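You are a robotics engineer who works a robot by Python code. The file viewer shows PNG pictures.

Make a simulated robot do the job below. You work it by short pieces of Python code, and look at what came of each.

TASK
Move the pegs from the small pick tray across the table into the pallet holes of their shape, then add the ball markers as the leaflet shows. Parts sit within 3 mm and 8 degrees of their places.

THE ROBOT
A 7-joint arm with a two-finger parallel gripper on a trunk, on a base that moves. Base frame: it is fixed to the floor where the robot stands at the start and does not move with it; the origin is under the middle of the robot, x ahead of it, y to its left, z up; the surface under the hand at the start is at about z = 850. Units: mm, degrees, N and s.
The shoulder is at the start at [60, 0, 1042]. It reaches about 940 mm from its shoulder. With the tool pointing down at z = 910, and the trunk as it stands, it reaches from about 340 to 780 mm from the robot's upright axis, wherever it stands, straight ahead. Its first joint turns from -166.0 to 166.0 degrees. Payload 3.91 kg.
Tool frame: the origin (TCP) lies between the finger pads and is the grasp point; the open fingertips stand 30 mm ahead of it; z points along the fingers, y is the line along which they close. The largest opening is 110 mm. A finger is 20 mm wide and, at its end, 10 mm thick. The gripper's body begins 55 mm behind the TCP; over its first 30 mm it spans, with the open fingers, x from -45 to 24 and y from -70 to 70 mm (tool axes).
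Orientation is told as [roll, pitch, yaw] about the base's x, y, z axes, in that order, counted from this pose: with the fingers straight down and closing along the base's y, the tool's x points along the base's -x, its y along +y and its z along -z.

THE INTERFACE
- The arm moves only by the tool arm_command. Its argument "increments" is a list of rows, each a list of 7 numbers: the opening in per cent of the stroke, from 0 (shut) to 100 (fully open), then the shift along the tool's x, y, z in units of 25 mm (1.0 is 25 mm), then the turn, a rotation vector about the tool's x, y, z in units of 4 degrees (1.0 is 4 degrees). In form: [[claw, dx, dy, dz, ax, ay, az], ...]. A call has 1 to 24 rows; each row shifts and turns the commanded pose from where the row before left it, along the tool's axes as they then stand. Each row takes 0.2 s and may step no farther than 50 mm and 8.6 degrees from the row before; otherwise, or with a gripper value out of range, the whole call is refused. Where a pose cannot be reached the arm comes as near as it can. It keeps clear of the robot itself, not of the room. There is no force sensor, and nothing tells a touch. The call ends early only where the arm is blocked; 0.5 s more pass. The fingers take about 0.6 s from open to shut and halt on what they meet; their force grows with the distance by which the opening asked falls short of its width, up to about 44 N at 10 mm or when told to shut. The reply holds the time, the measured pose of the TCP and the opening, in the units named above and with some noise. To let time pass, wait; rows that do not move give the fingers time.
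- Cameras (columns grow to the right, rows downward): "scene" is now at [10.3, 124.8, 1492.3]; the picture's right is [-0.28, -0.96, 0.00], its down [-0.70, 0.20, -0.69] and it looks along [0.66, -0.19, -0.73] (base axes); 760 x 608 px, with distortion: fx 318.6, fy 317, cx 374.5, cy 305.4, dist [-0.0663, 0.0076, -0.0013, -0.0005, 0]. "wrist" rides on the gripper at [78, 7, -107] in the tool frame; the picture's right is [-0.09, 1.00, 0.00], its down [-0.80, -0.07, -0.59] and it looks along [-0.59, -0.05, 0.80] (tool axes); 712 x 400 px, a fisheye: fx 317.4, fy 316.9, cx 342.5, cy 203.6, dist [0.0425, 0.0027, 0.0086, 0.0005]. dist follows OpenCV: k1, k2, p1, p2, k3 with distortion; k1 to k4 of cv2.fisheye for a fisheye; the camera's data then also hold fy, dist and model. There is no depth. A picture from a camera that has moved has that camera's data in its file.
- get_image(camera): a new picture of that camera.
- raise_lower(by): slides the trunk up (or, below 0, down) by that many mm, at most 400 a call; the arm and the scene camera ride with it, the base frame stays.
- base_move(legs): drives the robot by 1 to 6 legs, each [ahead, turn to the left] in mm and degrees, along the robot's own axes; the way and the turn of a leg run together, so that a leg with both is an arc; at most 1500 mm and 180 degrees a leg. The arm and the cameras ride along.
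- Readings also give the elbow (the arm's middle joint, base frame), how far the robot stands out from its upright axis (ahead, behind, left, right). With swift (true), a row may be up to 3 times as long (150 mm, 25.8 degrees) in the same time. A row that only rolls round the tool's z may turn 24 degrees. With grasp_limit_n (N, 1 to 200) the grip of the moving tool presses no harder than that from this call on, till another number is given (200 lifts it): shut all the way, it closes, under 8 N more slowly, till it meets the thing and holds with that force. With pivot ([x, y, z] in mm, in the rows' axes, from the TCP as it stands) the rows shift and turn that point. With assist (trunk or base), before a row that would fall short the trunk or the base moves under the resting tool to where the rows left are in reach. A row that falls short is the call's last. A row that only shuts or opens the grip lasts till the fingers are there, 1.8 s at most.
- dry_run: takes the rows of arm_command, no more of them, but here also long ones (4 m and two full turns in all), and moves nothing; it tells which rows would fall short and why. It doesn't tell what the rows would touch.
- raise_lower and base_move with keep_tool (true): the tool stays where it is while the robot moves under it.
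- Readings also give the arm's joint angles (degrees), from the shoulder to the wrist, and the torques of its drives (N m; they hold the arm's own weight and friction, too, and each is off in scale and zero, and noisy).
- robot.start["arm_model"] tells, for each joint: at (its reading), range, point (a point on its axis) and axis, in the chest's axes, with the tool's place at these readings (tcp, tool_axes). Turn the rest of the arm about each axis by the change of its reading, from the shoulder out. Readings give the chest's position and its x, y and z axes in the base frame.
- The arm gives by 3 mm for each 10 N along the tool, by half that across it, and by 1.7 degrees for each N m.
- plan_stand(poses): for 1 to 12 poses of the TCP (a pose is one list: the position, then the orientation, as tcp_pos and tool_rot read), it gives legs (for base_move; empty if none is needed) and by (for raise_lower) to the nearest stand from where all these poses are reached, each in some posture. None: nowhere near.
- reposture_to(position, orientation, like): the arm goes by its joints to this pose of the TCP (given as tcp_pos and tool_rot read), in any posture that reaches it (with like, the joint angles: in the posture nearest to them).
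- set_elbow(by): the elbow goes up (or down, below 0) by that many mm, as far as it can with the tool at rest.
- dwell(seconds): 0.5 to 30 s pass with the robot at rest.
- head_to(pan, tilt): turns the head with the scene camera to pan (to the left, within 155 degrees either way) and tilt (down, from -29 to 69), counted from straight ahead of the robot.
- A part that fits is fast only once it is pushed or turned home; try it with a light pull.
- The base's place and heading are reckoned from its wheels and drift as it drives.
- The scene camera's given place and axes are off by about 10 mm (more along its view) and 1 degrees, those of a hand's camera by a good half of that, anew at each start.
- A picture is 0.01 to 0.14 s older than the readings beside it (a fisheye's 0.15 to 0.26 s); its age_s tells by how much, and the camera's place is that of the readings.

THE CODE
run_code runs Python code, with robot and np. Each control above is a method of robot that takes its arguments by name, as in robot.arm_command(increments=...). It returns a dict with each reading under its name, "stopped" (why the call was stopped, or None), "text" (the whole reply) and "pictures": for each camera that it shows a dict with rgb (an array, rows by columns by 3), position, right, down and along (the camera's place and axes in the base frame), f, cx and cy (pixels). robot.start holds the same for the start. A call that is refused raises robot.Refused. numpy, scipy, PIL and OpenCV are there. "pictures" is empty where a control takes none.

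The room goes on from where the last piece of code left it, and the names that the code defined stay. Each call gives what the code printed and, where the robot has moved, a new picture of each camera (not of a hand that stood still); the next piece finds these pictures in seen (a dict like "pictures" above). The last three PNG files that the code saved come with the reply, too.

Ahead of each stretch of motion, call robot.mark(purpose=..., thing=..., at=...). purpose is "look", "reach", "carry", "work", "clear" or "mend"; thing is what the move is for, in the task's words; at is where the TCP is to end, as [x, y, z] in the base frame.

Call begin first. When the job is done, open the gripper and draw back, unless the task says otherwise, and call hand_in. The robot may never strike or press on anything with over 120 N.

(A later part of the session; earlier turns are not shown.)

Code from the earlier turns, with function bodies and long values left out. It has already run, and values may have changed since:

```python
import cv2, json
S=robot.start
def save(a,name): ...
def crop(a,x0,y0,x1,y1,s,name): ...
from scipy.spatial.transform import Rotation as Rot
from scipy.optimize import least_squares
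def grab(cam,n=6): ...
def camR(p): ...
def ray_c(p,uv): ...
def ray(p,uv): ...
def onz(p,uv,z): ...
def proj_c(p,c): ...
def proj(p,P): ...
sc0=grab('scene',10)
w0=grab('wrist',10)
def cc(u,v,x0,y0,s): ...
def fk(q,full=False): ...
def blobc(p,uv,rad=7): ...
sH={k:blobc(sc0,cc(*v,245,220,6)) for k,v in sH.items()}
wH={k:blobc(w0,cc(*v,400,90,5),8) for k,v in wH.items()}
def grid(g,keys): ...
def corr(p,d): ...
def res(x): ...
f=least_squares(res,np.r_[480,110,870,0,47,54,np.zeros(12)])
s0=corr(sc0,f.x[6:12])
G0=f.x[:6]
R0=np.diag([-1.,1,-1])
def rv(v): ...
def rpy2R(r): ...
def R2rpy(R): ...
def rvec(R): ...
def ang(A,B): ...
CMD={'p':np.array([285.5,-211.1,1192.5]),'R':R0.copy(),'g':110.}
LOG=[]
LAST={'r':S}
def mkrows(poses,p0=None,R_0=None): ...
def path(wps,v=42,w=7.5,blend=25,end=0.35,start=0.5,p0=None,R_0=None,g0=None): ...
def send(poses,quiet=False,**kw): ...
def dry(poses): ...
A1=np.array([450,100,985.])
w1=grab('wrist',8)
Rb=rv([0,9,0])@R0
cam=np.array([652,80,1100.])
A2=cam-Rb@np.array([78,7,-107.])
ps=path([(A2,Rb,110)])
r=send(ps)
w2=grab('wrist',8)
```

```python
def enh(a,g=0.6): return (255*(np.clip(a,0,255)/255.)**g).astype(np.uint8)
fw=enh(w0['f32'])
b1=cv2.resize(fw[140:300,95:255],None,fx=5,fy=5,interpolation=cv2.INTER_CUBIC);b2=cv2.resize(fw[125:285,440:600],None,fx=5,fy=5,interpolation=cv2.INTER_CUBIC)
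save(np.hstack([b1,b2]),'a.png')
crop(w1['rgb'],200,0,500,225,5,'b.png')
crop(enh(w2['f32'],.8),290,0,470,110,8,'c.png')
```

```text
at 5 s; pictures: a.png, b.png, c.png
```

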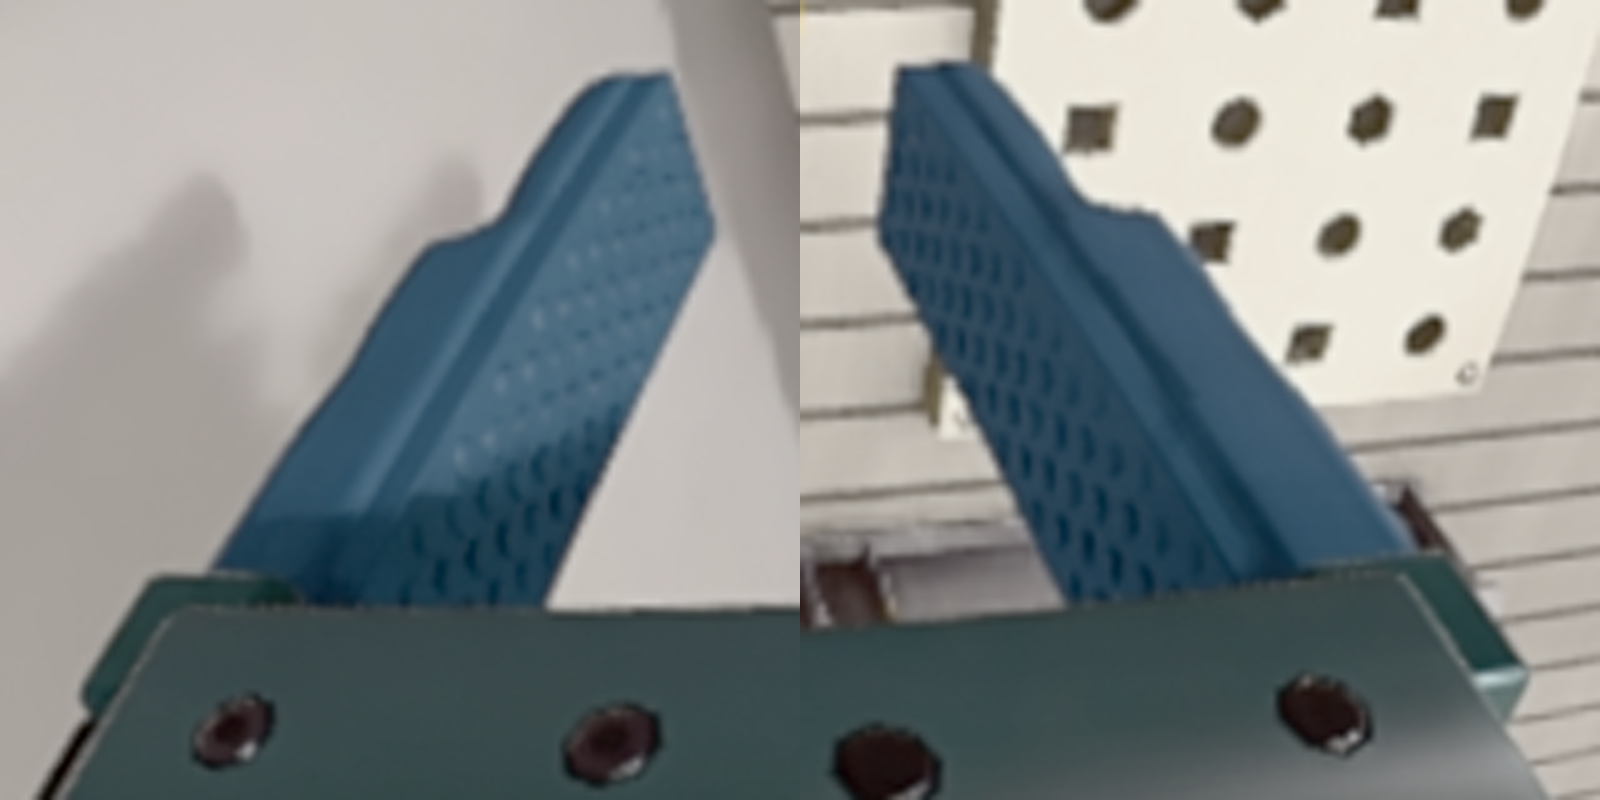

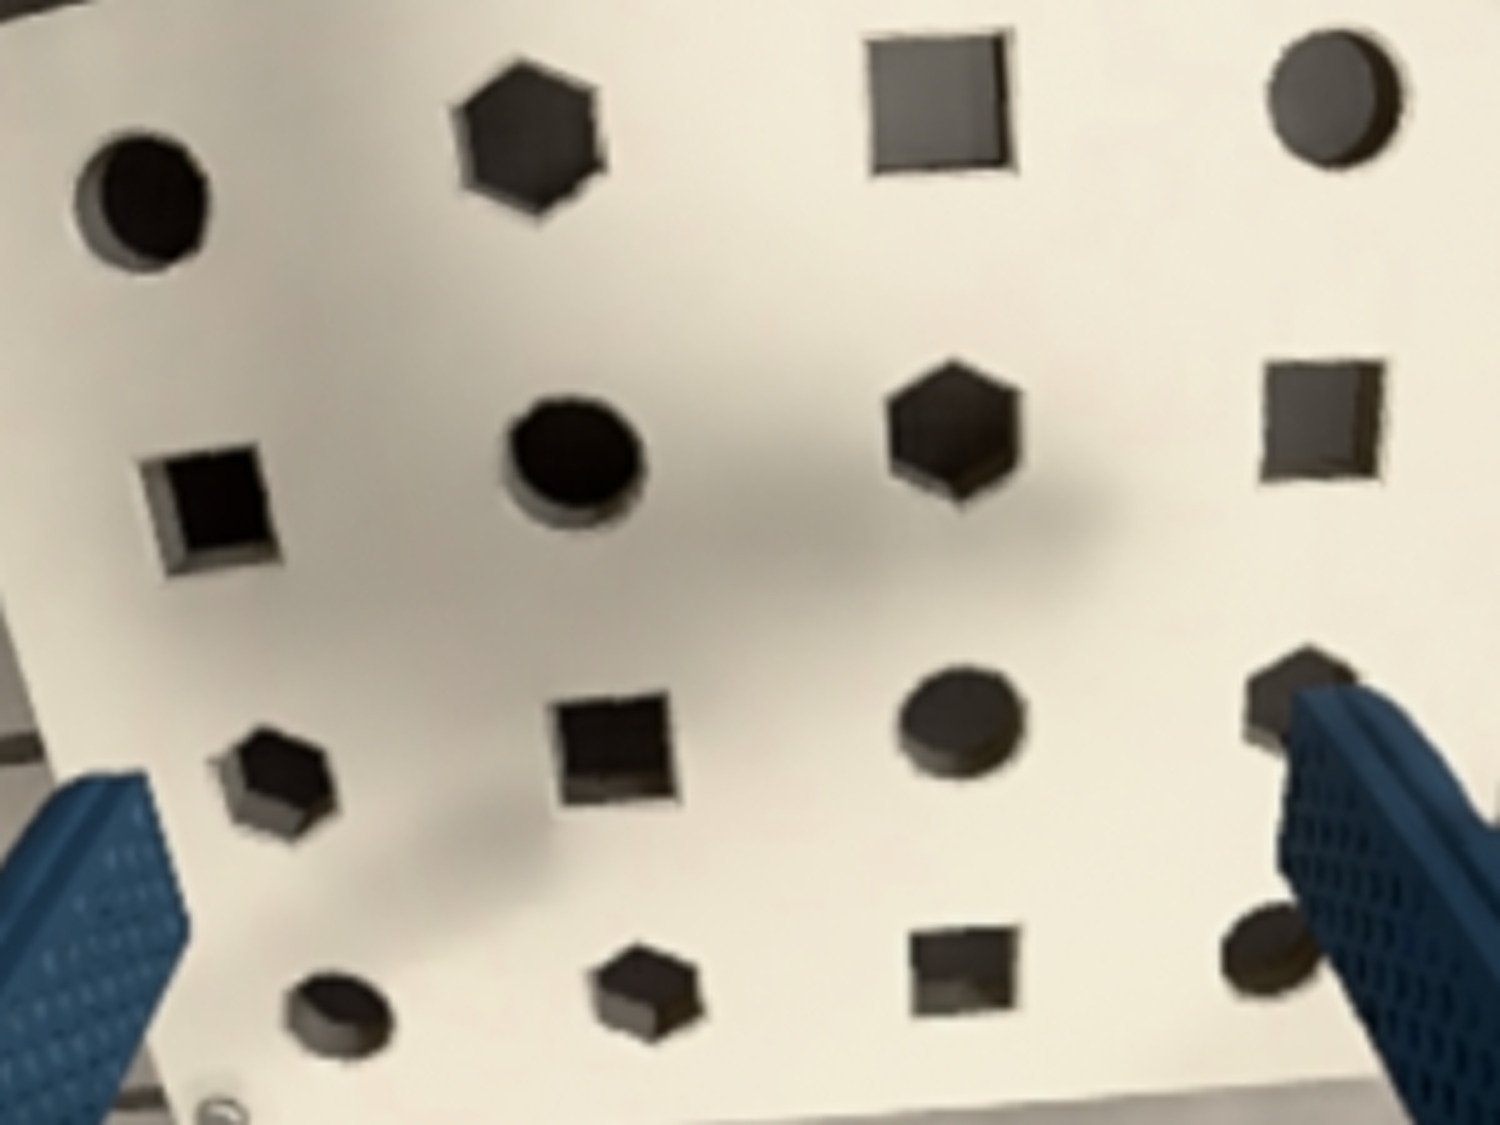

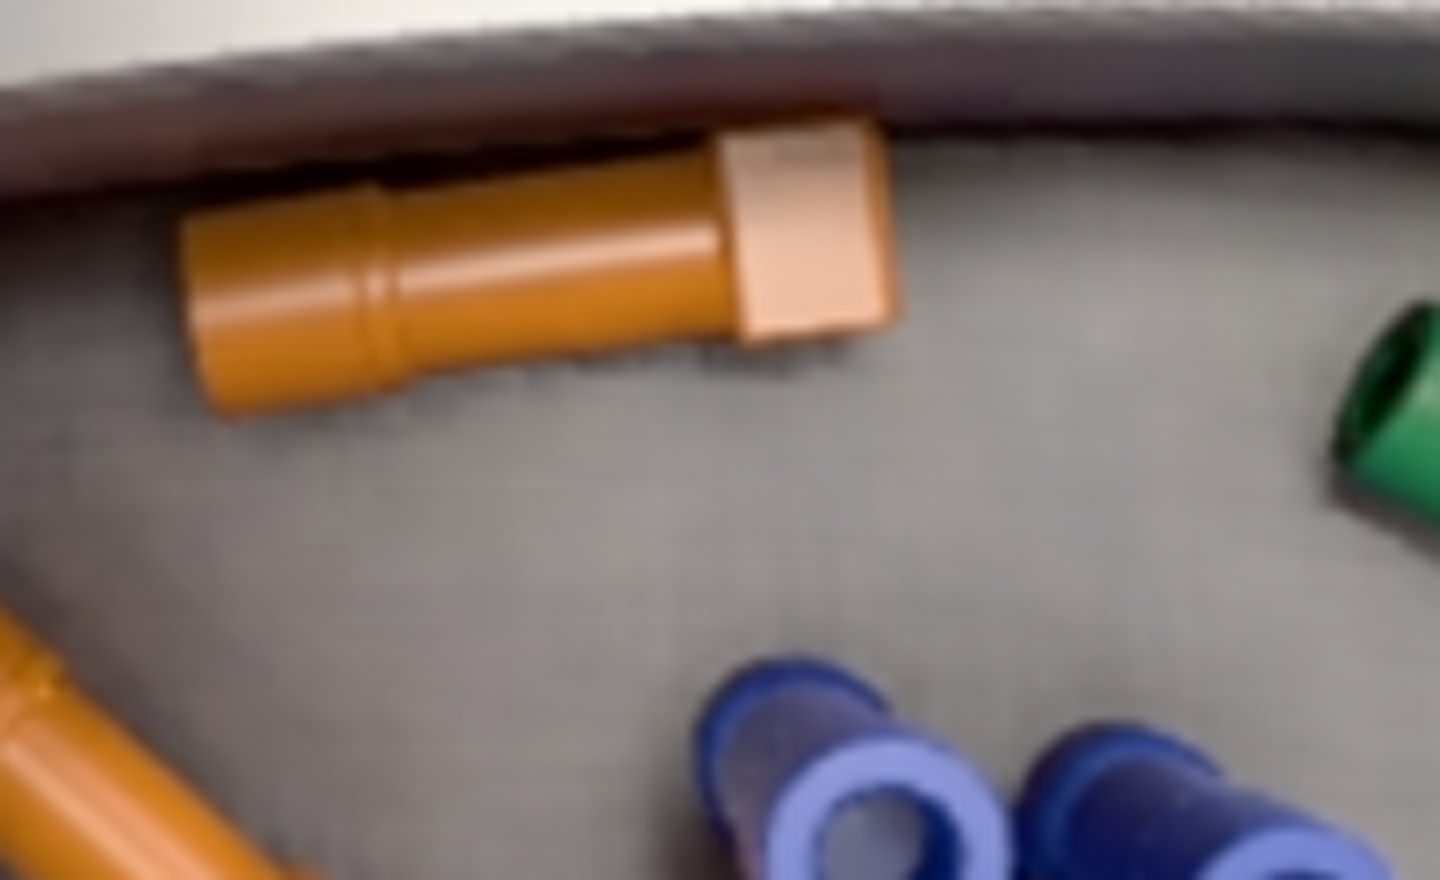

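```python
from scipy.ndimage import map_coordinates, spline_filter, gaussian_filter
RN=Rot.from_matrix([R0.T@camR(w0),R0.T@camR(w1),Rb.T@camR(w2)]).mean().as_matrix();TN=np.array([78,7,-107.])
def orth(R):
    u,s,vt=np.linalg.svd(R);return u@vt
def toolpose(p):
    R=orth(camR(p))@RN.T;return np.array(p['position'])-R@TN,R
HE=np.zeros(6)   # true camera in tool frame: TN+HE[:3], rv(HE[3:])@RN
def camat(p,P,R,he):
    q=dict(p);q['position']=P+R@(TN+he[:3]);q['right'],q['down'],q['along']=(R@rv(he[3:])@RN).T;return q
def wc(p,he=None,d=None):
    P,R=toolpose(p)
    if d is not None: P=P+d[:3];R=rv(d[3:])@R
    return camat(p,P,R,HE if he is None else he)
def tc(p,he=None): return camat(p,np.zeros(3),np.eye(3),HE if he is None else he)
def samp(p,uv):
    if 'sp' not in p: p['sp']=[spline_filter(p['f32'][...,i],3) for i in range(3)]
    return np.stack([map_coordinates(s,[uv[...,1],uv[...,0]],order=3,prefilter=False,mode='nearest') for s in p['sp']],-1)
def edges(p,uv,n,rng,fn,thr):
    """find along outward normal n the place where fn(colour) rises most"""
    ts=np.arange(-rng-1,rng+1.01,.25);t=np.c_[-n[:,1],n[:,0]]
    pr=sum(fn(samp(p,uv[:,None]+ts[None,:,None]*n[:,None]+k*t[:,None])) for k in(-.6,0,.6))/3
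    g=(pr[:,4:]-pr[:,:-4]);tt=ts[2:-2];i=g.argmax(1);ok=(i>0)&(i<g.shape[1]-1);i=np.clip(i,1,g.shape[1]-2);a=np.arange(len(i))
    y0,y1,y2=g[a,i-1],g[a,i],g[a,i+1];off=tt[i]+.25*np.clip(.5*(y0-y2)/(y0-2*y1+y2-1e-9),-1,1)
    ok&=(y1>thr)&(uv[:,0]>3)&(uv[:,0]<p['rgb'].shape[1]-4)&(uv[:,1]>3)&(uv[:,1]<p['rgb'].shape[0]-4)
    return uv+off[:,None]*n,ok
SHP=['RSHR','HRSH','SHRS','RSHR'];KEYS=[(r,c) for r in range(4) for c in range(4)]
def outline(s,size):
    if s=='R':
        a=np.arange(24)*np.pi/12;N=np.c_[np.cos(a),np.sin(a)];return N*size/2,N
    k=4 if s=='S' else 6;a0=0 if s=='S' else np.pi/6;P=[];N=[];h=size/2*np.tan(np.pi/k)
    for j in range(k):
        a=a0+j*2*np.pi/k;n=np.array([np.cos(a),np.sin(a)]);t=np.array([-n[1],n[0]])
        for u in np.linspace(-.65,.65,24//k): P.append(n*size/2+t*h*u);N.append(n)
    return np.array(P),np.array(N)
def palpts(g,sz):
    C=grid(g[:6],KEYS);Rz=rv([0,0,np.degrees(g[3])]);P=[];N=[]
    for c,(r,k) in zip(C,KEYS):
        s=SHP[r][k];o,n=outline(s,sz['RSH'.index(s)]);P.append(c+np.c_[o,np.zeros(24)]@Rz.T);N.append(np.c_[n,np.zeros(24)]@Rz.T)
    return np.vstack(P),np.vstack(N)
def normals(cam,P,N):
    uv=proj(cam,P);T=np.cross([0,0,1.],N);t=proj(cam,P+T*.2)-uv;t/=np.linalg.norm(t,axis=1)[:,None];n=np.c_[t[:,1],-t[:,0]]
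    n*=np.sign(((proj(cam,P+N*.2)-uv)*n).sum(1))[:,None];return uv,n
def palmeas(p,cam,g,sz,rng=2.5,skip=()):
    P,N=palpts(g,sz);uv,n=normals(cam,P,N);e,ok=edges(p,uv,n,rng,lambda c:c.mean(-1),12)
    ci=samp(p,e-1.8*n);co=samp(p,e+2*n);ci2=samp(p,e-3*n);co2=samp(p,e+3.5*n)
    def neutral(c): return (c[:,2]<c[:,0]+6)&(c[:,1]<c[:,0]+10)&(c[:,0]<c[:,2]*1.55+14)
    ok&=neutral(ci)&neutral(co)&neutral(ci2)&neutral(co2)&(co.mean(1)>105)&(co2.mean(1)>100)&(((P-cam['position'])@cam['along'])>0)
    for k in skip: ok[KEYS.index(k)*24:KEYS.index(k)*24+24]=False
    return dict(i=np.where(ok)[0],e=e[ok],n=n[ok])
def palres(cam,P,m): return ((proj(cam,P[m['i']])-m['e'])*m['n']).sum(1)
# finger edges in tool frame
def fingpts(w):
    P=[];N=[]
    for s in(-1,1):
        for z in np.linspace(-8,27,14): P.append([-10,s*w/2,z]);N.append([[0,0,1],[-1,0,0]])
        for x in np.linspace(-8,8,9): P.append([x,s*w/2,30]);N.append([[1,0,0],[0,0,1]])
        for y in (1.2,1.8,2.4): P.append([10,s*(w/2+y),30]);N.append([[0,1,0],[0,0,1]])
    return np.array(P,float),np.array(N,float)
def fingmeas(p,w,rng=2.5,he=None):
    cam=tc(p,he);P,N=fingpts(w);uv=proj(cam,P);t=proj(cam,P+.2*N[:,0])-uv;t/=np.linalg.norm(t,axis=1)[:,None];n=np.c_[t[:,1],-t[:,0]]
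    n*=np.sign(((proj(cam,P+N[:,1]*.2)-uv)*n).sum(1))[:,None]
    e,ok=edges(p,uv,n,rng,lambda c:c.mean(-1),15);return dict(P=P[ok],e=e[ok],n=n[ok])
fc=np.array([[10,-55,30],[-10,-55,30],[10,55,30],[-10,55,30.]]);fu=np.array([(228.6,154.2),(237.8,185.2),(459.0,137.8),(455.2,172.2)])
print(proj(tc(w0),fc))
w1H={(3,3):(457,81),(3,2):(611,55),(3,1):(776,41),(3,0):(934,39),(2,3):(485,203),(2,2):(629,184),(2,1):(781,172),(2,0):(929,168),(1,3):(511,313),(1,2):(646,299),(1,1):(785,288),(0,3):(535,406),(0,2):(658,397),(0,1):(785,388)}
w1H={k:cc(*v,0,0,2) for k,v in w1H.items()}
def res(x):
    he=x[6:12]
    return np.r_[((proj(wc(w1,he),grid(x[:6],w1H))-np.array(list(w1H.values())))/.4).ravel(),((proj(wc(w0,he),grid(x[:6],wH))-np.array(list(wH.values())))/.3).ravel(),((proj(tc(w0,he),fc)-fu)/.4).ravel(),he[:3]/4,he[3:]/.5]
f=least_squares(res,np.r_[G0,np.zeros(6)]);print(f.x,np.std(f.fun),f.fun[-14:]);G=f.x[:6].copy();HE=f.x[6:].copy();SZ=np.array([19,18,18.])
for it in range(3):
    ms=[palmeas(p,wc(p),G,SZ) for p in(w0,w1)];fm=[fingmeas(p,110) for p in(w0,w1)]
    def res(x,split=False):
        he=x[9:15];P,_=palpts(x[:6],x[6:9]);P0,_=palpts(x[:6],x[6:9]+x[15])
        r=[palres(wc(w0,he),P0,ms[0])/.3,palres(wc(w1,he),P,ms[1])/.3]+[((proj(tc(w0,he),m['P'])-m['e'])*m['n']).sum(1)/.4 for m in fm]+[he[:3]/4,he[3:]/.5]
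        return r if split else np.concatenate(r)
    f=least_squares(res,np.r_[G,SZ,HE,0],loss='soft_l1');G=f.x[:6].copy();SZ=f.x[6:9].copy();HE=f.x[9:15].copy()
    print(f.x,np.degrees(G[3]),[(len(a),round(np.std(a),2)) for a in res(f.x,True)])
print(np.sqrt(np.diag(np.linalg.inv(f.jac.T@f.jac))))
print(proj(tc(w0),fc))
```

```text
[[231.99 159.4 ]
 [241.93 191.87]
 [452.52 142.07]
 [448.94 176.65]]
[465.04 105.43 863.58   0.01  46.63  54.63  -5.65  -0.6    4.86   0.41   0.02  -0.38] 1.100956604529151 [-0.58 -3.56  1.94  4.54 -0.03 -2.79 -1.25  2.21 -1.41 -0.15  1.21  0.83  0.04 -0.76]
[465.22 105.59 863.85   0.01  46.61  54.75  19.7   18.42  18.72  -6.59  -0.48   4.39   0.29   0.26  -0.19  -0.83] 0.4886693998041744 [(252, np.float64(0.58)), (361, np.float64(1.37)), (51, np.float64(1.71)), (43, np.float64(1.26)), (3, np.float64(1.12)), (3, np.float64(0.44))]
[465.19 105.61 863.96   0.01  46.6   54.74  19.69  18.4   18.73  -6.59  -0.49   4.34   0.28   0.26  -0.19  -0.83] 0.48372174867345946 [(252, np.float64(0.58)), (362, np.float64(1.47)), (51, np.float64(1.65)), (43, np.float64(1.3)), (3, np.float64(1.12)), (3, np.float64(0.44))]
[465.2  105.61 863.94   0.01  46.6   54.74  19.69  18.41  18.74  -6.59  -0.49   4.34   0.28   0.26  -0.19  -0.83] 0.4840800377834035 [(253, np.float64(0.58)), (362, np.float64(1.47)), (51, np.float64(1.65)), (43, np.float64(1.3)), (3, np.float64(1.12)), (3, np.float64(0.44))]
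[0.12 0.06 0.24 0.   0.04 0.05 0.06 0.06 0.06 0.1  0.06 0.12 0.02 0.04 0.03 0.09]
[[227.93 152.38]
 [238.23 186.71]
 [458.42 135.32]
 [454.37 171.88]]
at 5 s; pictures: none, as the robot has not moved
```

```python
PADW=9.
def fingpts(w,hw=None):
    hw=PADW if hw is None else hw;P=[];N=[]
    for s in(-1,1):
        for z in np.linspace(-8,27,14): P.append([-hw,s*w/2,z]);N.append([[0,0,1],[-1,0,0]])
        for x in np.linspace(-7,7,9): P.append([x,s*w/2,30]);N.append([[1,0,0],[0,0,1]])
        for y in (1.,1.5,2.): P.append([hw,s*(w/2+y),30]);N.append([[0,1,0],[0,0,1]])
    return np.array(P,float),np.array(N,float)
def fingmeas(p,w,rng=2.5,he=None):
    cam=tc(p,he);P,N=fingpts(w);uv=proj(cam,P);t=proj(cam,P+.2*N[:,0])-uv;t/=np.linalg.norm(t,axis=1)[:,None];n=np.c_[t[:,1],-t[:,0]]
    n*=np.sign(((proj(cam,P+N[:,1]*.2)-uv)*n).sum(1))[:,None]
    e,ok=edges(p,uv,n,rng,lambda c:c.mean(-1),15);return dict(i=np.where(ok)[0],e=e[ok],n=n[ok],w=w)
def overlay(p,sets,box,s,name,g=1):
    x0,y0,x1,y1=[int(v) for v in box];x0=max(x0,0);y0=max(y0,0);b=cv2.resize(enh(p['f32'],g)[y0:y1,x0:x1],None,fx=s,fy=s,interpolation=cv2.INTER_CUBIC)
    for uv,col in sets:
        for u,v in uv:
            if abs(u)<3000 and abs(v)<3000: cv2.circle(b,(int(((u-x0+.5)*s-.5)*16),int(((v-y0+.5)*s-.5)*16)),20,col,-1,cv2.LINE_AA,4)
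    if name: save(b,name)
    return b
for it in range(3):
    ms=[palmeas(p,wc(p),G,SZ) for p in(w0,w1)];fm=[fingmeas(p,110) for p in(w0,w1,w2)]
    def res(x,split=False):
        he=x[9:15];P,_=palpts(x[:6],x[6:9]);P0,_=palpts(x[:6],x[6:9]+x[15])
        r=[palres(wc(w0,he,x[17:23]),P0,ms[0])/.3,palres(wc(w1,he),P,ms[1])/.3]+[palres(tc(w0,he),fingpts(110,x[16])[0],m)/.4 for m in fm]+[he[:3]/4,he[3:]/.5,x[17:20]/.3,x[20:23]/.05]
        return r if split else np.concatenate(r)
    f=least_squares(res,np.r_[G,SZ,HE,0,PADW,np.zeros(6)],loss='soft_l1');G=f.x[:6].copy();SZ=f.x[6:9].copy();HE=f.x[9:15].copy();PADW=f.x[16]
print(f.x,np.degrees(G[3]),[(len(a),float(round(np.std(a),2))) for a in res(f.x,True)])
print(np.sqrt(np.diag(np.linalg.inv(f.jac.T@f.jac))))
print(res(f.x,True)[2]*.4)
overlay(w1,[(proj(wc(w1),palpts(G,SZ)[0]),(255,0,0)),(ms[1]['e'],(0,255,0)),(proj(tc(w1),fingpts(110)[0]),(255,0,0))],(200,0,500,250),5,'a.png')
```

```text
[464.47 105.61 864.3    0.01  46.55  54.69  19.67  18.39  18.72  -6.23  -0.81   4.08   0.27   0.34  -0.36  -0.88   9.45   0.17  -0.04   0.07  -0.05  -0.14
  -0.04] 0.6483979841279829 [(251, 0.57), (362, 1.46), (51, 0.42), (43, 0.65), (31, 0.46), (3, 1.05), (3, 0.63), (3, 0.28), (3, 0.95)]
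[0.19 0.08 0.32 0.   0.07 0.07 0.06 0.06 0.06 0.15 0.17 0.12 0.05 0.07 0.05 0.09 0.04 0.34 0.3  0.3  0.05 0.08 0.04]
[-0.15  0.01  0.19 -0.08 -0.03  0.1  -0.13 -0.08  0.02 -0.02  0.01  0.16  0.16  0.08 -0.09 -0.15 -0.05 -0.01 -0.05  0.08  0.14 -0.01 -0.2  -0.27 -0.1  -0.03
 -0.14 -0.    0.04 -0.28  0.08  0.45 -0.62 -0.12  0.3   0.03 -0.05  0.11  0.15 -0.14 -0.2   0.27 -0.07  0.16  0.15 -0.22  0.17  0.01  0.02  0.07  0.12]
at 5 s; pictures: a.png
```

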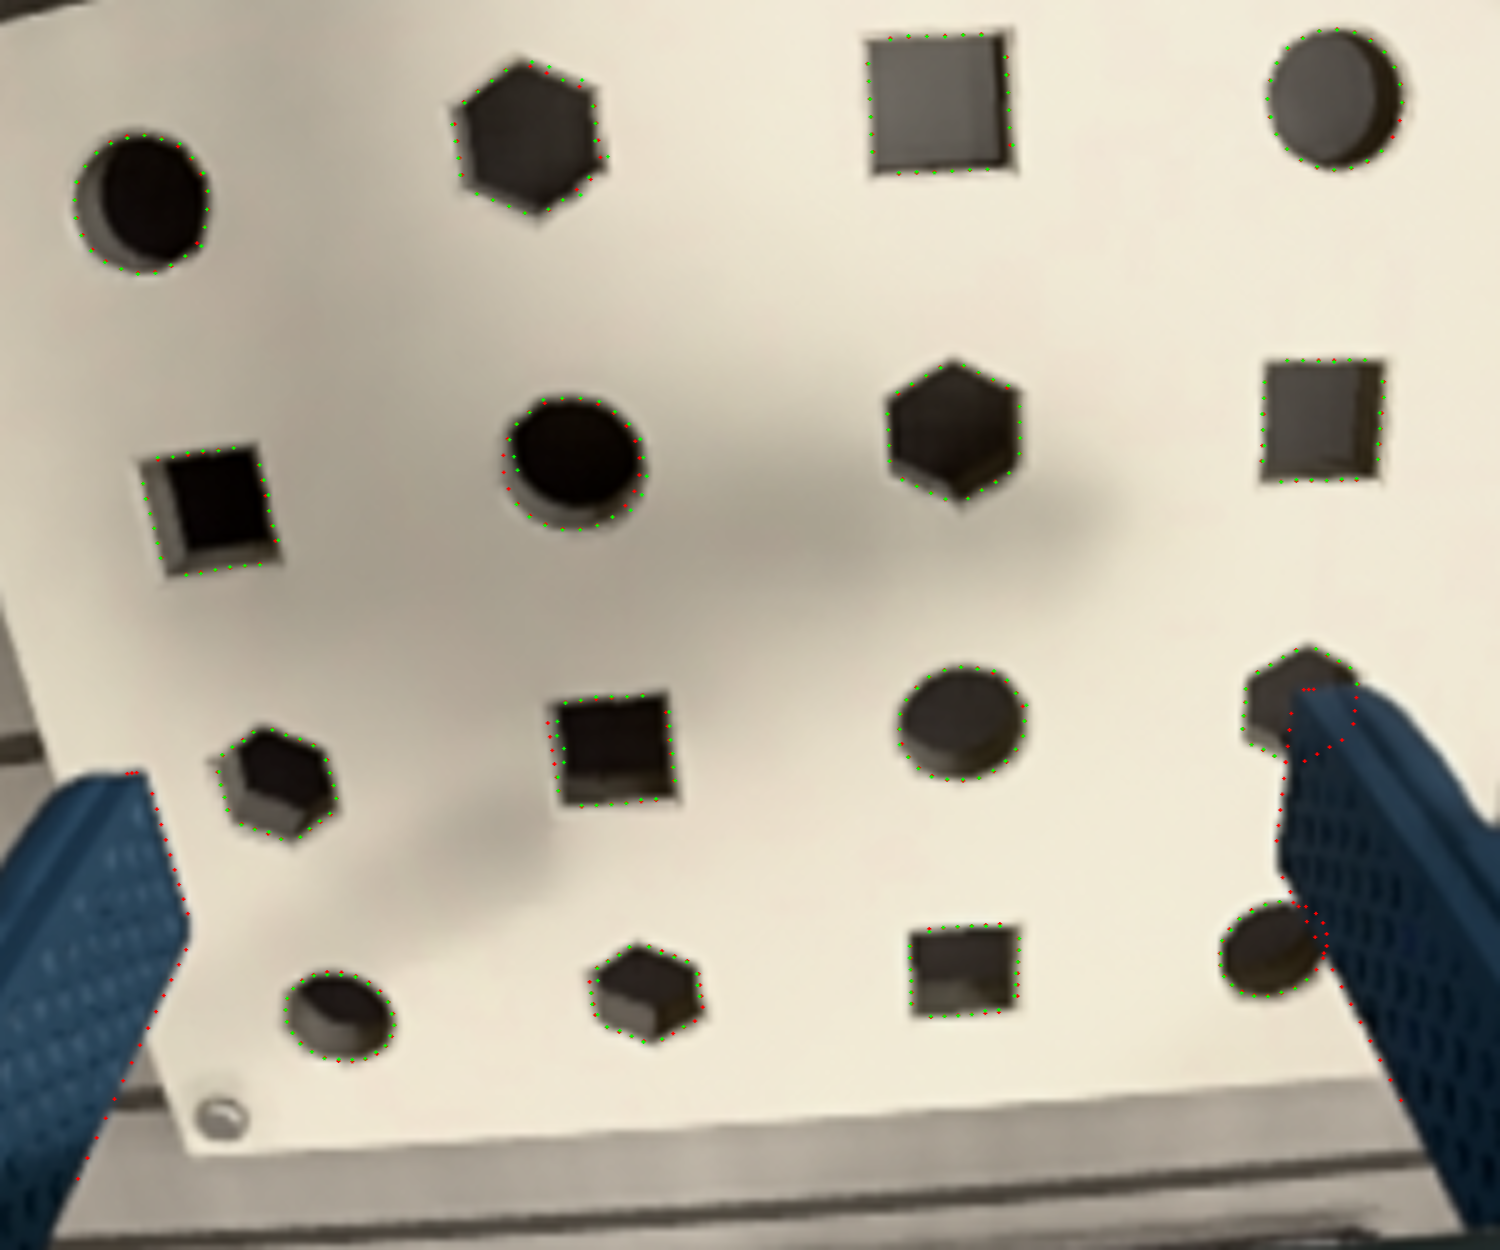

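```python
from scipy.spatial import ConvexHull
# dims: L, foot h, foot size R,S,H, shaft r, collar r, collar len
DIM=np.array([54,12,18,16.5,17,7.2,7.8,15.])
def prisms(s,D):
    L,hf=D[0],D[1];sz=D[2+'RSH'.index(s)]
    def pr(r,k,a0,z0,z1):
        a=a0+np.arange(k)*2*np.pi/k;c=np.c_[r*np.cos(a),r*np.sin(a)];return np.vstack([np.c_[c,np.full(k,z0)],np.c_[c,np.full(k,z1)]])
    k={'R':36,'S':4,'H':6}[s];r=sz/2/(1 if s=='R' else np.cos(np.pi/k));a0={'R':0,'S':np.pi/4,'H':0}[s]
    ch=pr(r*(1-1.6/sz),k,a0,0,0)[:k]
    return [np.vstack([pr(r,k,a0,.8,hf-.2),ch]),pr(D[5],36,0,hf,L-D[7]),pr(D[6],36,0,L-D[7],L)]
def raybox(o,P,lo,hi):
    d=P-o
    with np.errstate(divide='ignore',invalid='ignore'):
        t0=(np.array(lo)-o)/d;t1=(np.array(hi)-o)/d
    a=np.minimum(t0,t1).max(1);b=np.maximum(t0,t1).min(1);return (a<b)&(a<1)&(b>0)
def gripocc(p,cam,Pw,m=1.2):
    """is world point hidden by the gripper (or on a pixel next to it)"""
    c=tc(p);Pt=(Pw-cam['position'])@camR(cam)@camR(c).T+c['position'];w=p['w']/2;o=c['position']
    occ=raybox(o,Pt,[-26,-75,-90],[26,75,-54.5])
    for s in(-1,1):
        for (t,z0,z1) in((10,-60,30),(16,-60,9)):
            ys=sorted([s*(w-m),s*(w+t+m)]);occ|=raybox(o,Pt,[-10-m,ys[0],z0],[10+m,ys[1],z1+m])
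    return occ
CF={'R':lambda c:c[...,1]*.8+c[...,0]*.2-c[...,2],'S':lambda c:c[...,2]-c[...,0],'H':lambda c:c[...,0]*.6+c[...,2]*.4-c[...,1]}
def silh(cam,s,D,P,R,step=1.6):
    pv=prisms(s,D);V=np.vstack(pv);W=V@R.T+P;o=cam['position'];zc=W.mean(0)-o;dist=np.linalg.norm(zc);zc/=dist
    xc=np.cross(zc,[.3,.5,.81]);xc/=np.linalg.norm(xc);yc=np.cross(zc,xc)
    def pl(X): X=X-o;return np.c_[X@xc,X@yc]/(X@zc)[:,None]*dist
    U=pl(W);off=np.r_[0,np.cumsum([len(a) for a in pv])];H=[ConvexHull(U[off[i]:off[i+1]]) for i in range(3)];out=[]
    for i,h in enumerate(H):
        vs=h.vertices+off[i];acc=step/2
        for a,b in zip(vs,np.roll(vs,-1)):
            l=np.linalg.norm(U[b]-U[a])
            while acc<l: out.append((a,b,acc/l,i));acc+=step
            acc-=l
    out=np.array(out);a=out[:,0].astype(int);b=out[:,1].astype(int);t=out[:,2:3];X=W[a]*(1-t)+W[b]*t;u=pl(X);keep=np.ones(len(X),bool)
    for i,h in enumerate(H): keep&=(out[:,3]==i)|((u@h.equations[:,:2].T+h.equations[:,2]).max(1)>.25)
    a,b,t,X=a[keep],b[keep],t[keep],X[keep];tu=U[b]-U[a];nu=np.c_[tu[:,1],-tu[:,0]];nu/=np.linalg.norm(nu,axis=1)[:,None]
    uv=proj(cam,X);T=W[b]-W[a];T/=np.linalg.norm(T,axis=1)[:,None];tt=proj(cam,X+.2*T)-uv;tt/=np.linalg.norm(tt,axis=1)[:,None];n=np.c_[tt[:,1],-tt[:,0]]
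    n*=np.sign(((proj(cam,X+.2*(nu[:,:1]*xc+nu[:,1:]*yc))-uv)*n).sum(1))[:,None]
    return a,b,t,X,uv,n
def pegmeas(p,cam,s,D,P,R,rng=2.5,m=1.2):
    a,b,t,X,uv,n=silh(cam,s,D,P,R);e,ok=edges(p,uv,n,rng,CF[s],4)
    ci=-CF[s](samp(p,e-2*n));co=-CF[s](samp(p,e+2.5*n));ok&=(ci>16)&(co<ci*.55+(8 if s=='S' else 0))&~gripocc(p,cam,X,m)
    return dict(a=a[ok],b=b[ok],t=t[ok],e=e[ok],n=n[ok],all=uv)
def pegres(cam,s,D,P,R,m):
    V=np.vstack(prisms(s,D));X=(V[m['a']]*(1-m['t'])+V[m['b']]*m['t'])@R.T+P
    return ((proj(cam,X)-m['e'])*m['n']).sum(1)
def lying(s,x,D,zf):
    """x: foot x,y, heading of top; flat on the floor. peg y axis = flat normal (up)"""
    h=D[2+'RSH'.index(s)]/2;tl=np.arctan2(h-D[6],D[0]-D[1])
    a=np.array([np.cos(x[2])*np.cos(tl),np.sin(x[2])*np.cos(tl),-np.sin(tl)]);xx=np.array([-np.sin(x[2]),np.cos(x[2]),0]);yy=np.cross(a,xx)
    return np.array([x[0],x[1],zf+h+D[1]*np.sin(tl)]),np.c_[xx,yy,a]
def pegpose(s,x,D,zf): return (np.array([x[0],x[1],zf]),np.eye(3)) if len(x)==2 else lying(s,x,D,zf)
for p in(w0,w1,w2): p['w']=110
ZF=852.;c2=wc(w2)
def ini(foot,top):
    a,b=onz(c2,[cc(*foot,110,0,3),cc(*top,110,0,3)],ZF+8);print(a,b,np.linalg.norm(b-a));return np.array([a[0],a[1],np.arctan2(b[1]-a[1],b[0]-a[0])])
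PEG={}
for k,(u,v) in {'B1':(873,321),'B2':(1023,352),'B3':(874,476),'B4':(1273,441),'B5':(342,440)}.items(): PEG[k]=['R',onz(c2,[cc(u,v,110,0,3)],ZF+54)[0,:2]]
PEG['B6']=['R',onz(c2,[cc(475,682,110,0,3)],ZF+6)[0,:2]]
for k,(a,b) in {'O1':((868,85),(612,118)),'O2':((250,182),(484,140)),'O3':((665,388),(490,236)),'O4':((636,572),(418,590)),'O5':((872,520),(688,630))}.items(): PEG[k]=['S',ini(a,b)]
for k,(a,b) in {'G1':((1243,258),(1060,148)),'G2':((988,408),(979,612))}.items(): PEG[k]=['H',ini(a,b)]
def fitall(keys,p,cam,free,rngs=(4,3,2,2)):
    global DIM,ZF
    for rng in rngs:
        ms={k:pegmeas(p,cam,PEG[k][0],DIM,*pegpose(PEG[k][0],PEG[k][1],DIM,ZF),rng) for k in keys};off=np.r_[9,9+np.cumsum([len(PEG[k][1]) for k in keys])]
        x0=np.r_[DIM,ZF,np.concatenate([PEG[k][1] for k in keys])]
        def res(x): return np.concatenate([pegres(cam,PEG[k][0],x[:8],*pegpose(PEG[k][0],x[off[i]:off[i+1]],x[:8],x[8]),ms[k])/.35 for i,k in enumerate(keys)]+[(x[:9]-x0[:9])/(2 if free else 1e-3)])
        f=least_squares(res,x0,loss='cauchy');DIM=f.x[:8].copy();ZF=f.x[8]
        for i,k in enumerate(keys): PEG[k][1]=f.x[off[i]:off[i+1]].copy()
    print(DIM,ZF,np.median(np.abs(f.fun))*.35,np.sqrt(np.diag(np.linalg.inv(f.jac.T@f.jac)))[:9]);return ms
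ms=fitall(list(PEG),w2,c2,False,(4,3));ms=fitall(list(PEG),w2,c2,True,(3,2,2,2))
for k in PEG: print(k,PEG[k][1][:2],np.degrees(PEG[k][1][2:]),len(ms[k]['e']))
overlay(w2,[(m['all'],(255,255,255)) for m in ms.values()],(170,0,560,270),4,'a.png',.8)
```

```text
[642.3  114.46 860.  ] [646.15  54.37 860.  ] 60.21765902781088
[647.61 -38.75 860.  ] [647.61  23.4  860.  ] 62.14518964957233
[713.45  60.87 860.  ] [671.07  21.9  860.  ] 57.563616515987206
[763.53  48.3  860.  ] [764.39 -14.   860.  ] 62.30439818424575
[752.74 112.32 860.  ] [782.29  60.86 860.  ] 59.33300271240453
[683.94 213.18 860.  ] [657.58 161.15 860.  ] 58.317849536009085
[723.38 143.04 860.  ] [782.41 143.   860.  ] 59.03132570770493
[54.  12.  18.  16.5 17.   7.2  7.8 15. ] 852.000044755581 0.6314277296896279 [0. 0. 0. 0. 0. 0. 0. 0. 0.]
[58.43 13.68 18.65 17.76 17.71  7.84  8.9  16.76] 853.650597188461 0.2017233001344432 [0.5  0.18 0.19 0.17 0.18 0.07 0.08 0.29 2.04]
B1 [690.87 105.7 ] [] 48
B2 [697.89 136.13] [] 53
B3 [723.27 105.37] [] 57
B4 [717.98 195.62] [] 70
B5 [705.63  -3.49] [] 52
B6 [798.71  -3.93] [] 33
O1 [642.31 113.91] [-86.09] 95
O2 [648.06 -34.59] [91.48] 93
O3 [713.56  61.26] [-138.11] 94
O4 [761.15  47.93] [-88.16] 100
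O5 [749.71 111.77] [-58.42] 89
G1 [684.12 211.73] [-118.44] 89
G2 [721.67 142.25] [-0.09] 94
at 5 s; pictures: a.png
```

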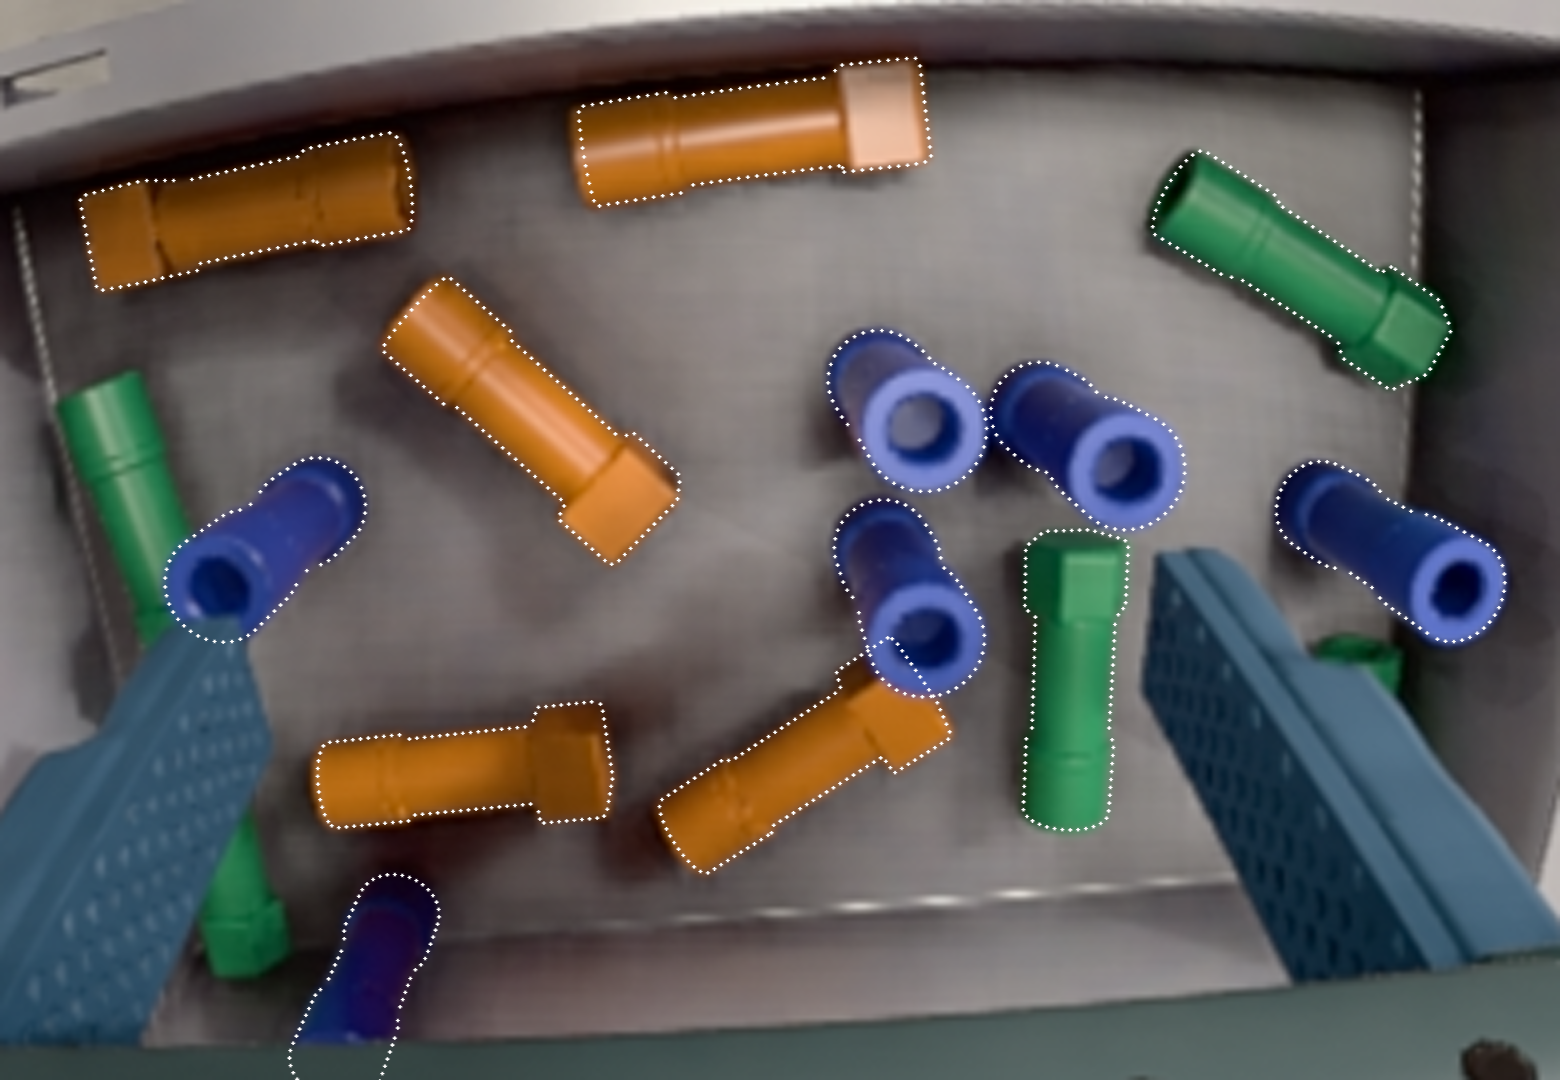

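```python
def C3(L): return [cc(u,v,110,0,3) for u,v in L]
print('floor lines',onz(c2,C3([(195,165),(215,290),(270,490),(1245,75),(1237,340),(520,708),(1090,660)]),ZF))
print('near wall foot',onz(c2,[cc(u,v,290,0,8) for u,v in[(10,205),(1000,140),(1400,140)]],ZF))
for z in (910,915,920,925,930): print(z,onz(c2,C3([(30,158),(1415,42),(1340,650),(160,640)]),z)[:,:2].round(1).tolist())
print('greens',onz(c2,C3([(255,290),(290,460),(352,620),(366,725),(1198,490)]),ZF+8.6))
# scene camera re-registered on the pallet
def res(x):
    s=corr(sc0,x);return np.r_[((proj(s,grid(G,sH))-np.array(list(sH.values())))/.15).ravel(),((proj(s,[np.r_[PEG[k][1],ZF+DIM[0]] for k in('B4','B2','B3','B1','B6','B5')])-np.array([cc(u,v,250,225,9) for u,v in [(210,428),(411,432),(495,363),(511,428),(780,163),(845,328)]]))/.4).ravel(),x[:3]/8,x[3:]/.8]
f=least_squares(res,np.zeros(6));SCC=f.x;s0=corr(sc0,SCC);print(SCC,np.std(f.fun))
for z in (915,920,925): print(z,onz(s0,[cc(u,v,250,225,9) for u,v in [(108,262),(925,100),(1072,412),(150,612)]],z)[:,:2].round(1).tolist(),onz(s0,[cc(u,v,250,225,9) for u,v in [(63,245),(960,78),(1120,425),(100,645)]],z)[:,:2].round(1).tolist())
print('greens',onz(s0,[cc(u,v,250,225,9) for u,v in [(190,375),(195,495),(880,245),(915,350),(915,370)]],ZF+9))
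print('table',onz(s0,[(538,364),(0,519),(300,436),(429,218),(200,256)],850))
print('leaflet',onz(wc(w1),[cc(u,v,0,0,2) for u,v in[(1108,398),(1225,395),(1255,35)]],850),onz(s0,[(228,408),(240,338),(33,424)],850))
for u,v,a,b in [(159,153,1025,748),(205,269,977,652),(252,372,932,563),(299,460,891,482)]:
    cs=[wc(w1),s0];us=[cc(u,v,0,0,2),cc(a,b,245,220,6)];f=least_squares(lambda X:np.concatenate([proj(c,X)[0]-q for c,q in zip(cs,us)]),[450,-100,890]);print('ball',f.x,f.fun)
```

```text
floor lines [[639.63 -57.24 853.65]
 [673.84 -58.21 853.65]
 [732.44 -55.15 853.65]
 [636.13 215.35 853.65]
 [707.26 216.96 853.65]
 [809.04   7.05 853.65]
 [804.81 181.33 853.65]]
near wall foot [[633.72  38.24 853.65]
 [634.02 127.21 853.65]
 [633.43 165.04 853.65]]
910 [[633.0, -66.3], [629.9, 225.2], [773.6, 227.9], [749.9, -66.0]]
915 [[633.7, -62.4], [630.7, 221.2], [770.5, 223.8], [747.4, -62.1]]
920 [[634.4, -58.5], [631.4, 217.2], [767.3, 219.7], [744.9, -58.2]]
925 [[635.1, -54.6], [632.2, 213.2], [764.2, 215.7], [742.4, -54.3]]
930 [[635.8, -50.7], [633.0, 209.2], [761.0, 211.6], [739.9, -50.4]]
greens [[675.23 -41.69 862.25]
 [721.94 -42.09 862.25]
 [771.31 -35.35 862.25]
 [807.39 -40.32 862.25]
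 [747.66 204.87 862.25]]
[-0.39  5.74 -9.79 -0.67  1.01  0.6 ] 0.7656641852893683
915 [[807.4, 221.1], [816.0, -57.3], [642.6, -58.9], [636.7, 219.9]] [[821.2, 234.9], [825.3, -72.4], [632.5, -71.2], [627.2, 234.7]]
920 [[800.4, 220.3], [809.0, -55.7], [637.1, -57.2], [631.2, 219.1]] [[814.1, 234.0], [818.2, -70.7], [627.1, -69.4], [621.8, 233.7]]
925 [[793.5, 219.5], [802.0, -54.1], [631.6, -55.6], [625.7, 218.3]] [[807.1, 233.1], [811.1, -69.0], [621.6, -67.7], [616.4, 232.8]]
greens [[807.66 206.36 862.65]
 [745.29 209.83 862.65]
 [807.78 -36.22 862.65]
 [747.38 -33.55 862.65]
 [737.08 -30.89 862.65]]
table [[ 268.56 -371.75  850.  ]
 [ 258.62  754.83  850.  ]
 [ 267.88  198.21  850.  ]
 [ 935.76 -381.24  850.  ]
 [ 947.7   428.93  850.  ]]
leaflet [[562.3  309.39 850.  ]
 [566.42 397.02 850.  ]
 [376.97 343.42 850.  ]] [[371.86 338.6  850.  ]
 [560.07 307.45 850.  ]
 [447.38 760.08 850.  ]]
ball [391.21 -98.62 883.8 ] [ 0.02 -0.04  0.05 -0.13]
ball [441.85 -98.   883.61] [-0.    0.   -0.    0.01]
ball [492.44 -97.1  884.02] [-0.01  0.03 -0.01  0.1 ]
ball [544.36 -97.13 882.63] [-0.    0.    0.    0.01]
at 5 s; pictures: none, as the robot has not moved
```

```python
def onx(cam,uv,x):
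    d=ray(cam,uv);o=cam['position'];return o+d*((x-o[0])/d[:,0])[:,None]
t0=tc(w0)
print(onx(t0,[cc(u,v,95,140,5) for u,v in[(670,73),(610,78),(575,100),(540,150),(505,205),(490,228),(430,250),(390,310),(350,380),(280,460),(215,565),(370,515)]],9.5))
print(onx(t0,[cc(u-800,v,440,125,5) for u,v in[(897,66),(965,63),(1000,85),(1080,195),(1155,213),(1240,340),(1340,450),(1410,550),(1240,575)]],9.5))
print('rail',onx(t0,[cc(u,v,0,0,2) for u,v in[(262,525),(1120,480),(197,640),(1195,600),(283,572),(1090,535),(435,578),(914,557)]],24))
print('carriage',onx(t0,[cc(u,v,95,140,5) for u,v in[(150,578),(80,690),(280,578)]],12))
# outline of the hand in the first scene picture, in the tool frame
P,R=toolpose(w0);st=dict(s0);st['position']=R.T@(s0['position']-P);st['right'],st['down'],st['along']=(R.T@camR(s0)).T
def ony(cam,uv,y):
    d=ray(cam,uv);o=cam['position'];return o+d*((y-o[1])/d[:,1])[:,None]
def CB(L): return [cc(u,v,470,140,6) for u,v in L]
print('rail end',ony(st,CB([(335,570),(310,645),(222,462),(195,525),(375,460),(265,365)]),62))
print('connector',ony(st,CB([(330,330),(345,312)]),8))
print('cam box',ony(st,CB([(755,450),(775,572),(850,415),(865,572)]),21),ony(st,CB([(950,418),(970,530)]),-7))
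print('flange',ony(st,CB([(395,260),(410,200),(385,330),(750,310),(445,130),(805,250)]),0))
```

```text
[[  9.5  -54.87  29.48]
 [  9.5  -61.5   29.89]
 [  9.5  -63.8   25.84]
 [  9.5  -63.71  16.22]
 [  9.5  -63.33   6.68]
 [  9.5  -63.24   2.99]
 [  9.5  -68.05   0.29]
 [  9.5  -67.82  -8.43]
 [  9.5  -67.04 -17.62]
 [  9.5  -68.68 -26.87]
 [  9.5  -68.44 -37.79]
 [  9.5  -57.58 -33.07]]
[[  9.5   55.22  29.54]
 [  9.5   62.19  29.77]
 [  9.5   63.89  24.79]
 [  9.5   63.17   3.96]
 [  9.5   68.58   0.62]
 [  9.5   67.24 -17.5 ]
 [  9.5   68.58 -30.52]
 [  9.5   68.4  -40.55]
 [  9.5   55.59 -41.03]]
rail [[ 24.   -51.34 -56.47]
 [ 24.    52.42 -56.68]
 [ 24.   -50.98 -74.26]
 [ 24.    52.11 -74.41]
 [ 24.   -43.74 -63.93]
 [ 24.    44.31 -64.13]
 [ 24.   -23.76 -64.13]
 [ 24.    24.38 -64.17]]
carriage [[ 12.   -70.45 -41.62]
 [ 12.   -70.31 -51.56]
 [ 12.   -59.32 -41.62]]
rail end [[  27.68   62.    -78.16]
 [  29.16   62.    -59.9 ]
 [ -14.27   62.    -78.79]
 [ -15.96   62.    -61.29]
 [  26.55   62.   -103.66]
 [ -11.4    62.   -104.04]]
connector [[-51.77   8.   -84.04]
 [-49.17   8.   -90.04]]
cam box [[  71.83   21.   -126.56]
 [  87.54   21.   -110.5 ]
 [  84.67   21.   -141.17]
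 [ 102.25   21.   -120.49]] [[  84.38   -7.   -136.44]
 [  98.89   -7.   -122.21]]
flange [[ -47.89    0.   -102.81]
 [ -50.02    0.   -116.4 ]
 [ -43.03    0.    -87.53]
 [  42.45    0.   -136.46]
 [ -47.45    0.   -133.75]
 [  47.02    0.   -150.85]]
at 5 s; pictures: none, as the robot has not moved
```

```python
def boxpts(lo,hi,st):
    ax=[np.linspace(a,b,max(2,int(np.ceil((b-a)/st))+1)) for a,b in zip(lo,hi)];g=np.stack(np.meshgrid(*ax,indexing='ij'),-1).reshape(-1,3)
    return g[((g==np.array(lo))|(g==np.array(hi))).any(1)]
def cylpts(r,z0,z1,st=6):
    a=np.linspace(0,2*np.pi,40,endpoint=False);return np.vstack([np.c_[r*np.cos(a),r*np.sin(a),np.full(40,z)] for z in np.linspace(z0,z1,int((z1-z0)/st)+2)])
FP={'tip':boxpts([-10,0,3],[10,10,30],2.5),'fing':boxpts([-10,0,-41],[10,14,3],3.5),'carr':boxpts([-13,0,-55],[13,16,-41],4)}
sph=np.random.default_rng(0).normal(size=(500,3));sph/=np.linalg.norm(sph,axis=1)[:,None]
BP={'rail':boxpts([-24,-56,-100],[24,56,-55],6),'conn':boxpts([-48,-10,-95],[-24,10,-80],5),'flange':cylpts(48,-160,-98),
    'cam':boxpts([-17,-17,-32],[17,17,3],6)@RN.T+[74,7,-106],'wrist':sph*68+[0,0,-205]}
def handpts(w):
    d=dict(BP)
    for k,v in FP.items(): a=v+[0,w/2,0];d[k]=np.vstack([a,a*[1,-1,1]])
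    return d
def sdbox(X,lo,hi):
    q=np.maximum(np.array(lo)-X,X-np.array(hi));return np.linalg.norm(np.maximum(q,0),axis=1)+np.minimum(q.max(1),0)
def sdcyl(L,r,z0,z1):
    q=np.c_[np.hypot(L[:,0],L[:,1])-r,np.maximum(z0-L[:,2],L[:,2]-z1)];return np.linalg.norm(np.maximum(q,0),axis=1)+np.minimum(q.max(1),0)
TRAY=dict(c=np.array([720.3,80.3,0]),yaw=.65,hx=86.8,hy=137.3,top=920.5)
BALLS={i:np.array(v) for i,v in enumerate([[391.2,-98.6,883.8],[441.9,-98,883.7],[492.5,-97.3,883.8],[543.5,-96.9,883.7]])}
PLACED={}
PEG['G3']=['H',np.array([733.5,-39,np.radians(183)])];PEG['G4']=['H',np.array([806,-39,np.radians(175)])];PEG['G5']=['H',np.array([805,206,np.radians(179)])]
def hole(k): return grid(G,[k])[0]
DEPTH=12.
def env(X,skip=()):
    o={};L=(X-TRAY['c'])@rv([0,0,TRAY['yaw']]);hx,hy,top=TRAY['hx'],TRAY['hy'],TRAY['top']
    o['wall']=np.maximum(sdbox(L,[-hx-13,-hy-14,800],[hx+13,hy+14,top]),-sdbox(L,[-hx,-hy,700],[hx,hy,1200]))
    o['floor']=np.minimum(X[:,2]-850,sdbox(L,[-hx,-hy,800],[hx,hy,ZF]))
    o['pallet']=sdbox(X,[G[0]-103,G[1]-122,800],[G[0]+103,G[1]+122,G[2]])
    o['leaflet']=sdbox(X,[365,305,800],[700,800,1130]);o['rack']=sdbox(X,[355,-113,800],[580,-83,868])
    for i,b in BALLS.items():
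        if ('ball',i) not in skip: o['ball%d'%i]=np.linalg.norm(X-b,axis=1)-13
    for k,(s,x) in PEG.items():
        if k in skip: continue
        P,R=pegpose(s,x,DIM,ZF);L=(X-P)@R;d=sdcyl(L,8.8,0,DIM[0])
        o[k]=np.minimum(d,sdbox(L,[-8.8,-8.8,0],[8.8,8.8,13.5])) if s=='S' else np.minimum(d,sdcyl(L,10 if s=='H' else 9.2,0,13.5))
    for k in PLACED:
        if k not in skip: o[k]=sdcyl(X-hole(k),8.8,-5,DIM[0]-DEPTH)
    return o
def clear(P,R,w,skip=(),n=3,extra=None):
    d=handpts(w)
    if extra is not None: d['held']=extra
    names=list(d);X=np.vstack([d[k] for k in names])@R.T+P;idx=np.concatenate([np.full(len(d[k]),i) for i,k in enumerate(names)])
    o=env(X,skip);return sorted([(float(round(v.min(),1)),str(k),names[idx[v.argmin()]]) for k,v in o.items()])[:n]
def pathclear(ps,skip=(),extra=None,n=3):
    best={};prev=(CMD['p'],CMD['R'],CMD['g'])
    for i,q in enumerate(ps):
        for s in((.5,1) if i else (1,)):
            for c,a,b in clear(prev[0]+(q[0]-prev[0])*s,prev[1]@rv(rvec(prev[1].T@q[1])*s),max(prev[2]+(q[2]-prev[2])*s,16),skip,4,extra):
                if a not in best or c<best[a][0]: best[a]=(c,a,b,i)
        prev=q
    return sorted(best.values())[:n]
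def RY(yaw,pitch=0): return rv([0,pitch,0])@rv([0,0,yaw])@R0
gone=[]
for k,yaws,pit in [('B3',(0,-10,10,20),0),('B2',(0,20,30,40,50),0),('B1',(0,),0),('B4',(0,30,45,60,90,-45,-60),0),('B5',(0,),0),('B6',(0,),-10)]:
    gone.append(k)
    for y in yaws:
        R=RY(y,pit);Gp=np.r_[PEG[k][1],ZF+DIM[0]-9];print(k,y,clear(Gp-R@[0,0,20],R,28,gone))
```

```text
B3 0 [(8.0, 'B2', 'tip'), (17.4, 'B1', 'tip'), (23.2, 'G2', 'tip')]
B3 -10 [(11.6, 'B2', 'tip'), (14.8, 'B1', 'tip'), (22.9, 'G2', 'tip')]
B3 10 [(5.6, 'B2', 'tip'), (14.5, 'B1', 'tip'), (22.7, 'G2', 'tip')]
B3 20 [(5.2, 'B2', 'tip'), (11.7, 'B1', 'tip'), (22.5, 'G2', 'tip')]
B2 0 [(-2.4, 'B1', 'tip'), (25.6, 'B4', 'fing'), (25.6, 'G2', 'tip')]
B2 20 [(-1.5, 'B1', 'tip'), (26.3, 'G2', 'tip'), (28.4, 'B4', 'fing')]
B2 30 [(2.6, 'B1', 'tip'), (24.7, 'G2', 'tip'), (29.1, 'G1', 'tip')]
B2 40 [(6.1, 'B1', 'tip'), (23.4, 'G2', 'tip'), (29.0, 'G1', 'tip')]
B2 50 [(9.0, 'B1', 'tip'), (22.4, 'G2', 'tip'), (29.8, 'G1', 'tip')]
B1 0 [(26.7, 'O3', 'tip'), (31.1, 'G2', 'tip'), (37.2, 'O1', 'tip')]
B4 0 [(-2.2, 'wall', 'tip'), (28.7, 'G5', 'tip'), (29.3, 'G1', 'tip')]
B4 30 [(-3.9, 'wall', 'tip'), (23.6, 'G1', 'tip'), (29.8, 'G5', 'tip')]
B4 45 [(-2.2, 'wall', 'tip'), (22.7, 'G1', 'tip'), (27.4, 'G5', 'tip')]
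B4 60 [(-0.4, 'wall', 'fing'), (23.3, 'G1', 'tip'), (25.1, 'G5', 'tip')]
B4 90 [(11.6, 'wall', 'fing'), (22.2, 'G5', 'tip'), (22.7, 'G1', 'tip')]
B4 -45 [(-2.0, 'wall', 'tip'), (16.1, 'leaflet', 'cam'), (22.2, 'G5', 'tip')]
B4 -60 [(-0.4, 'wall', 'fing'), (5.0, 'leaflet', 'cam'), (22.6, 'G5', 'tip')]
B5 0 [(23.3, 'G3', 'tip'), (25.6, 'wall', 'fing'), (26.8, 'O3', 'tip')]
B6 0 [(-2.5, 'wall', 'tip'), (20.8, 'G4', 'tip'), (31.6, 'O4', 'tip')]
at 5 s; pictures: none, as the robot has not moved
```

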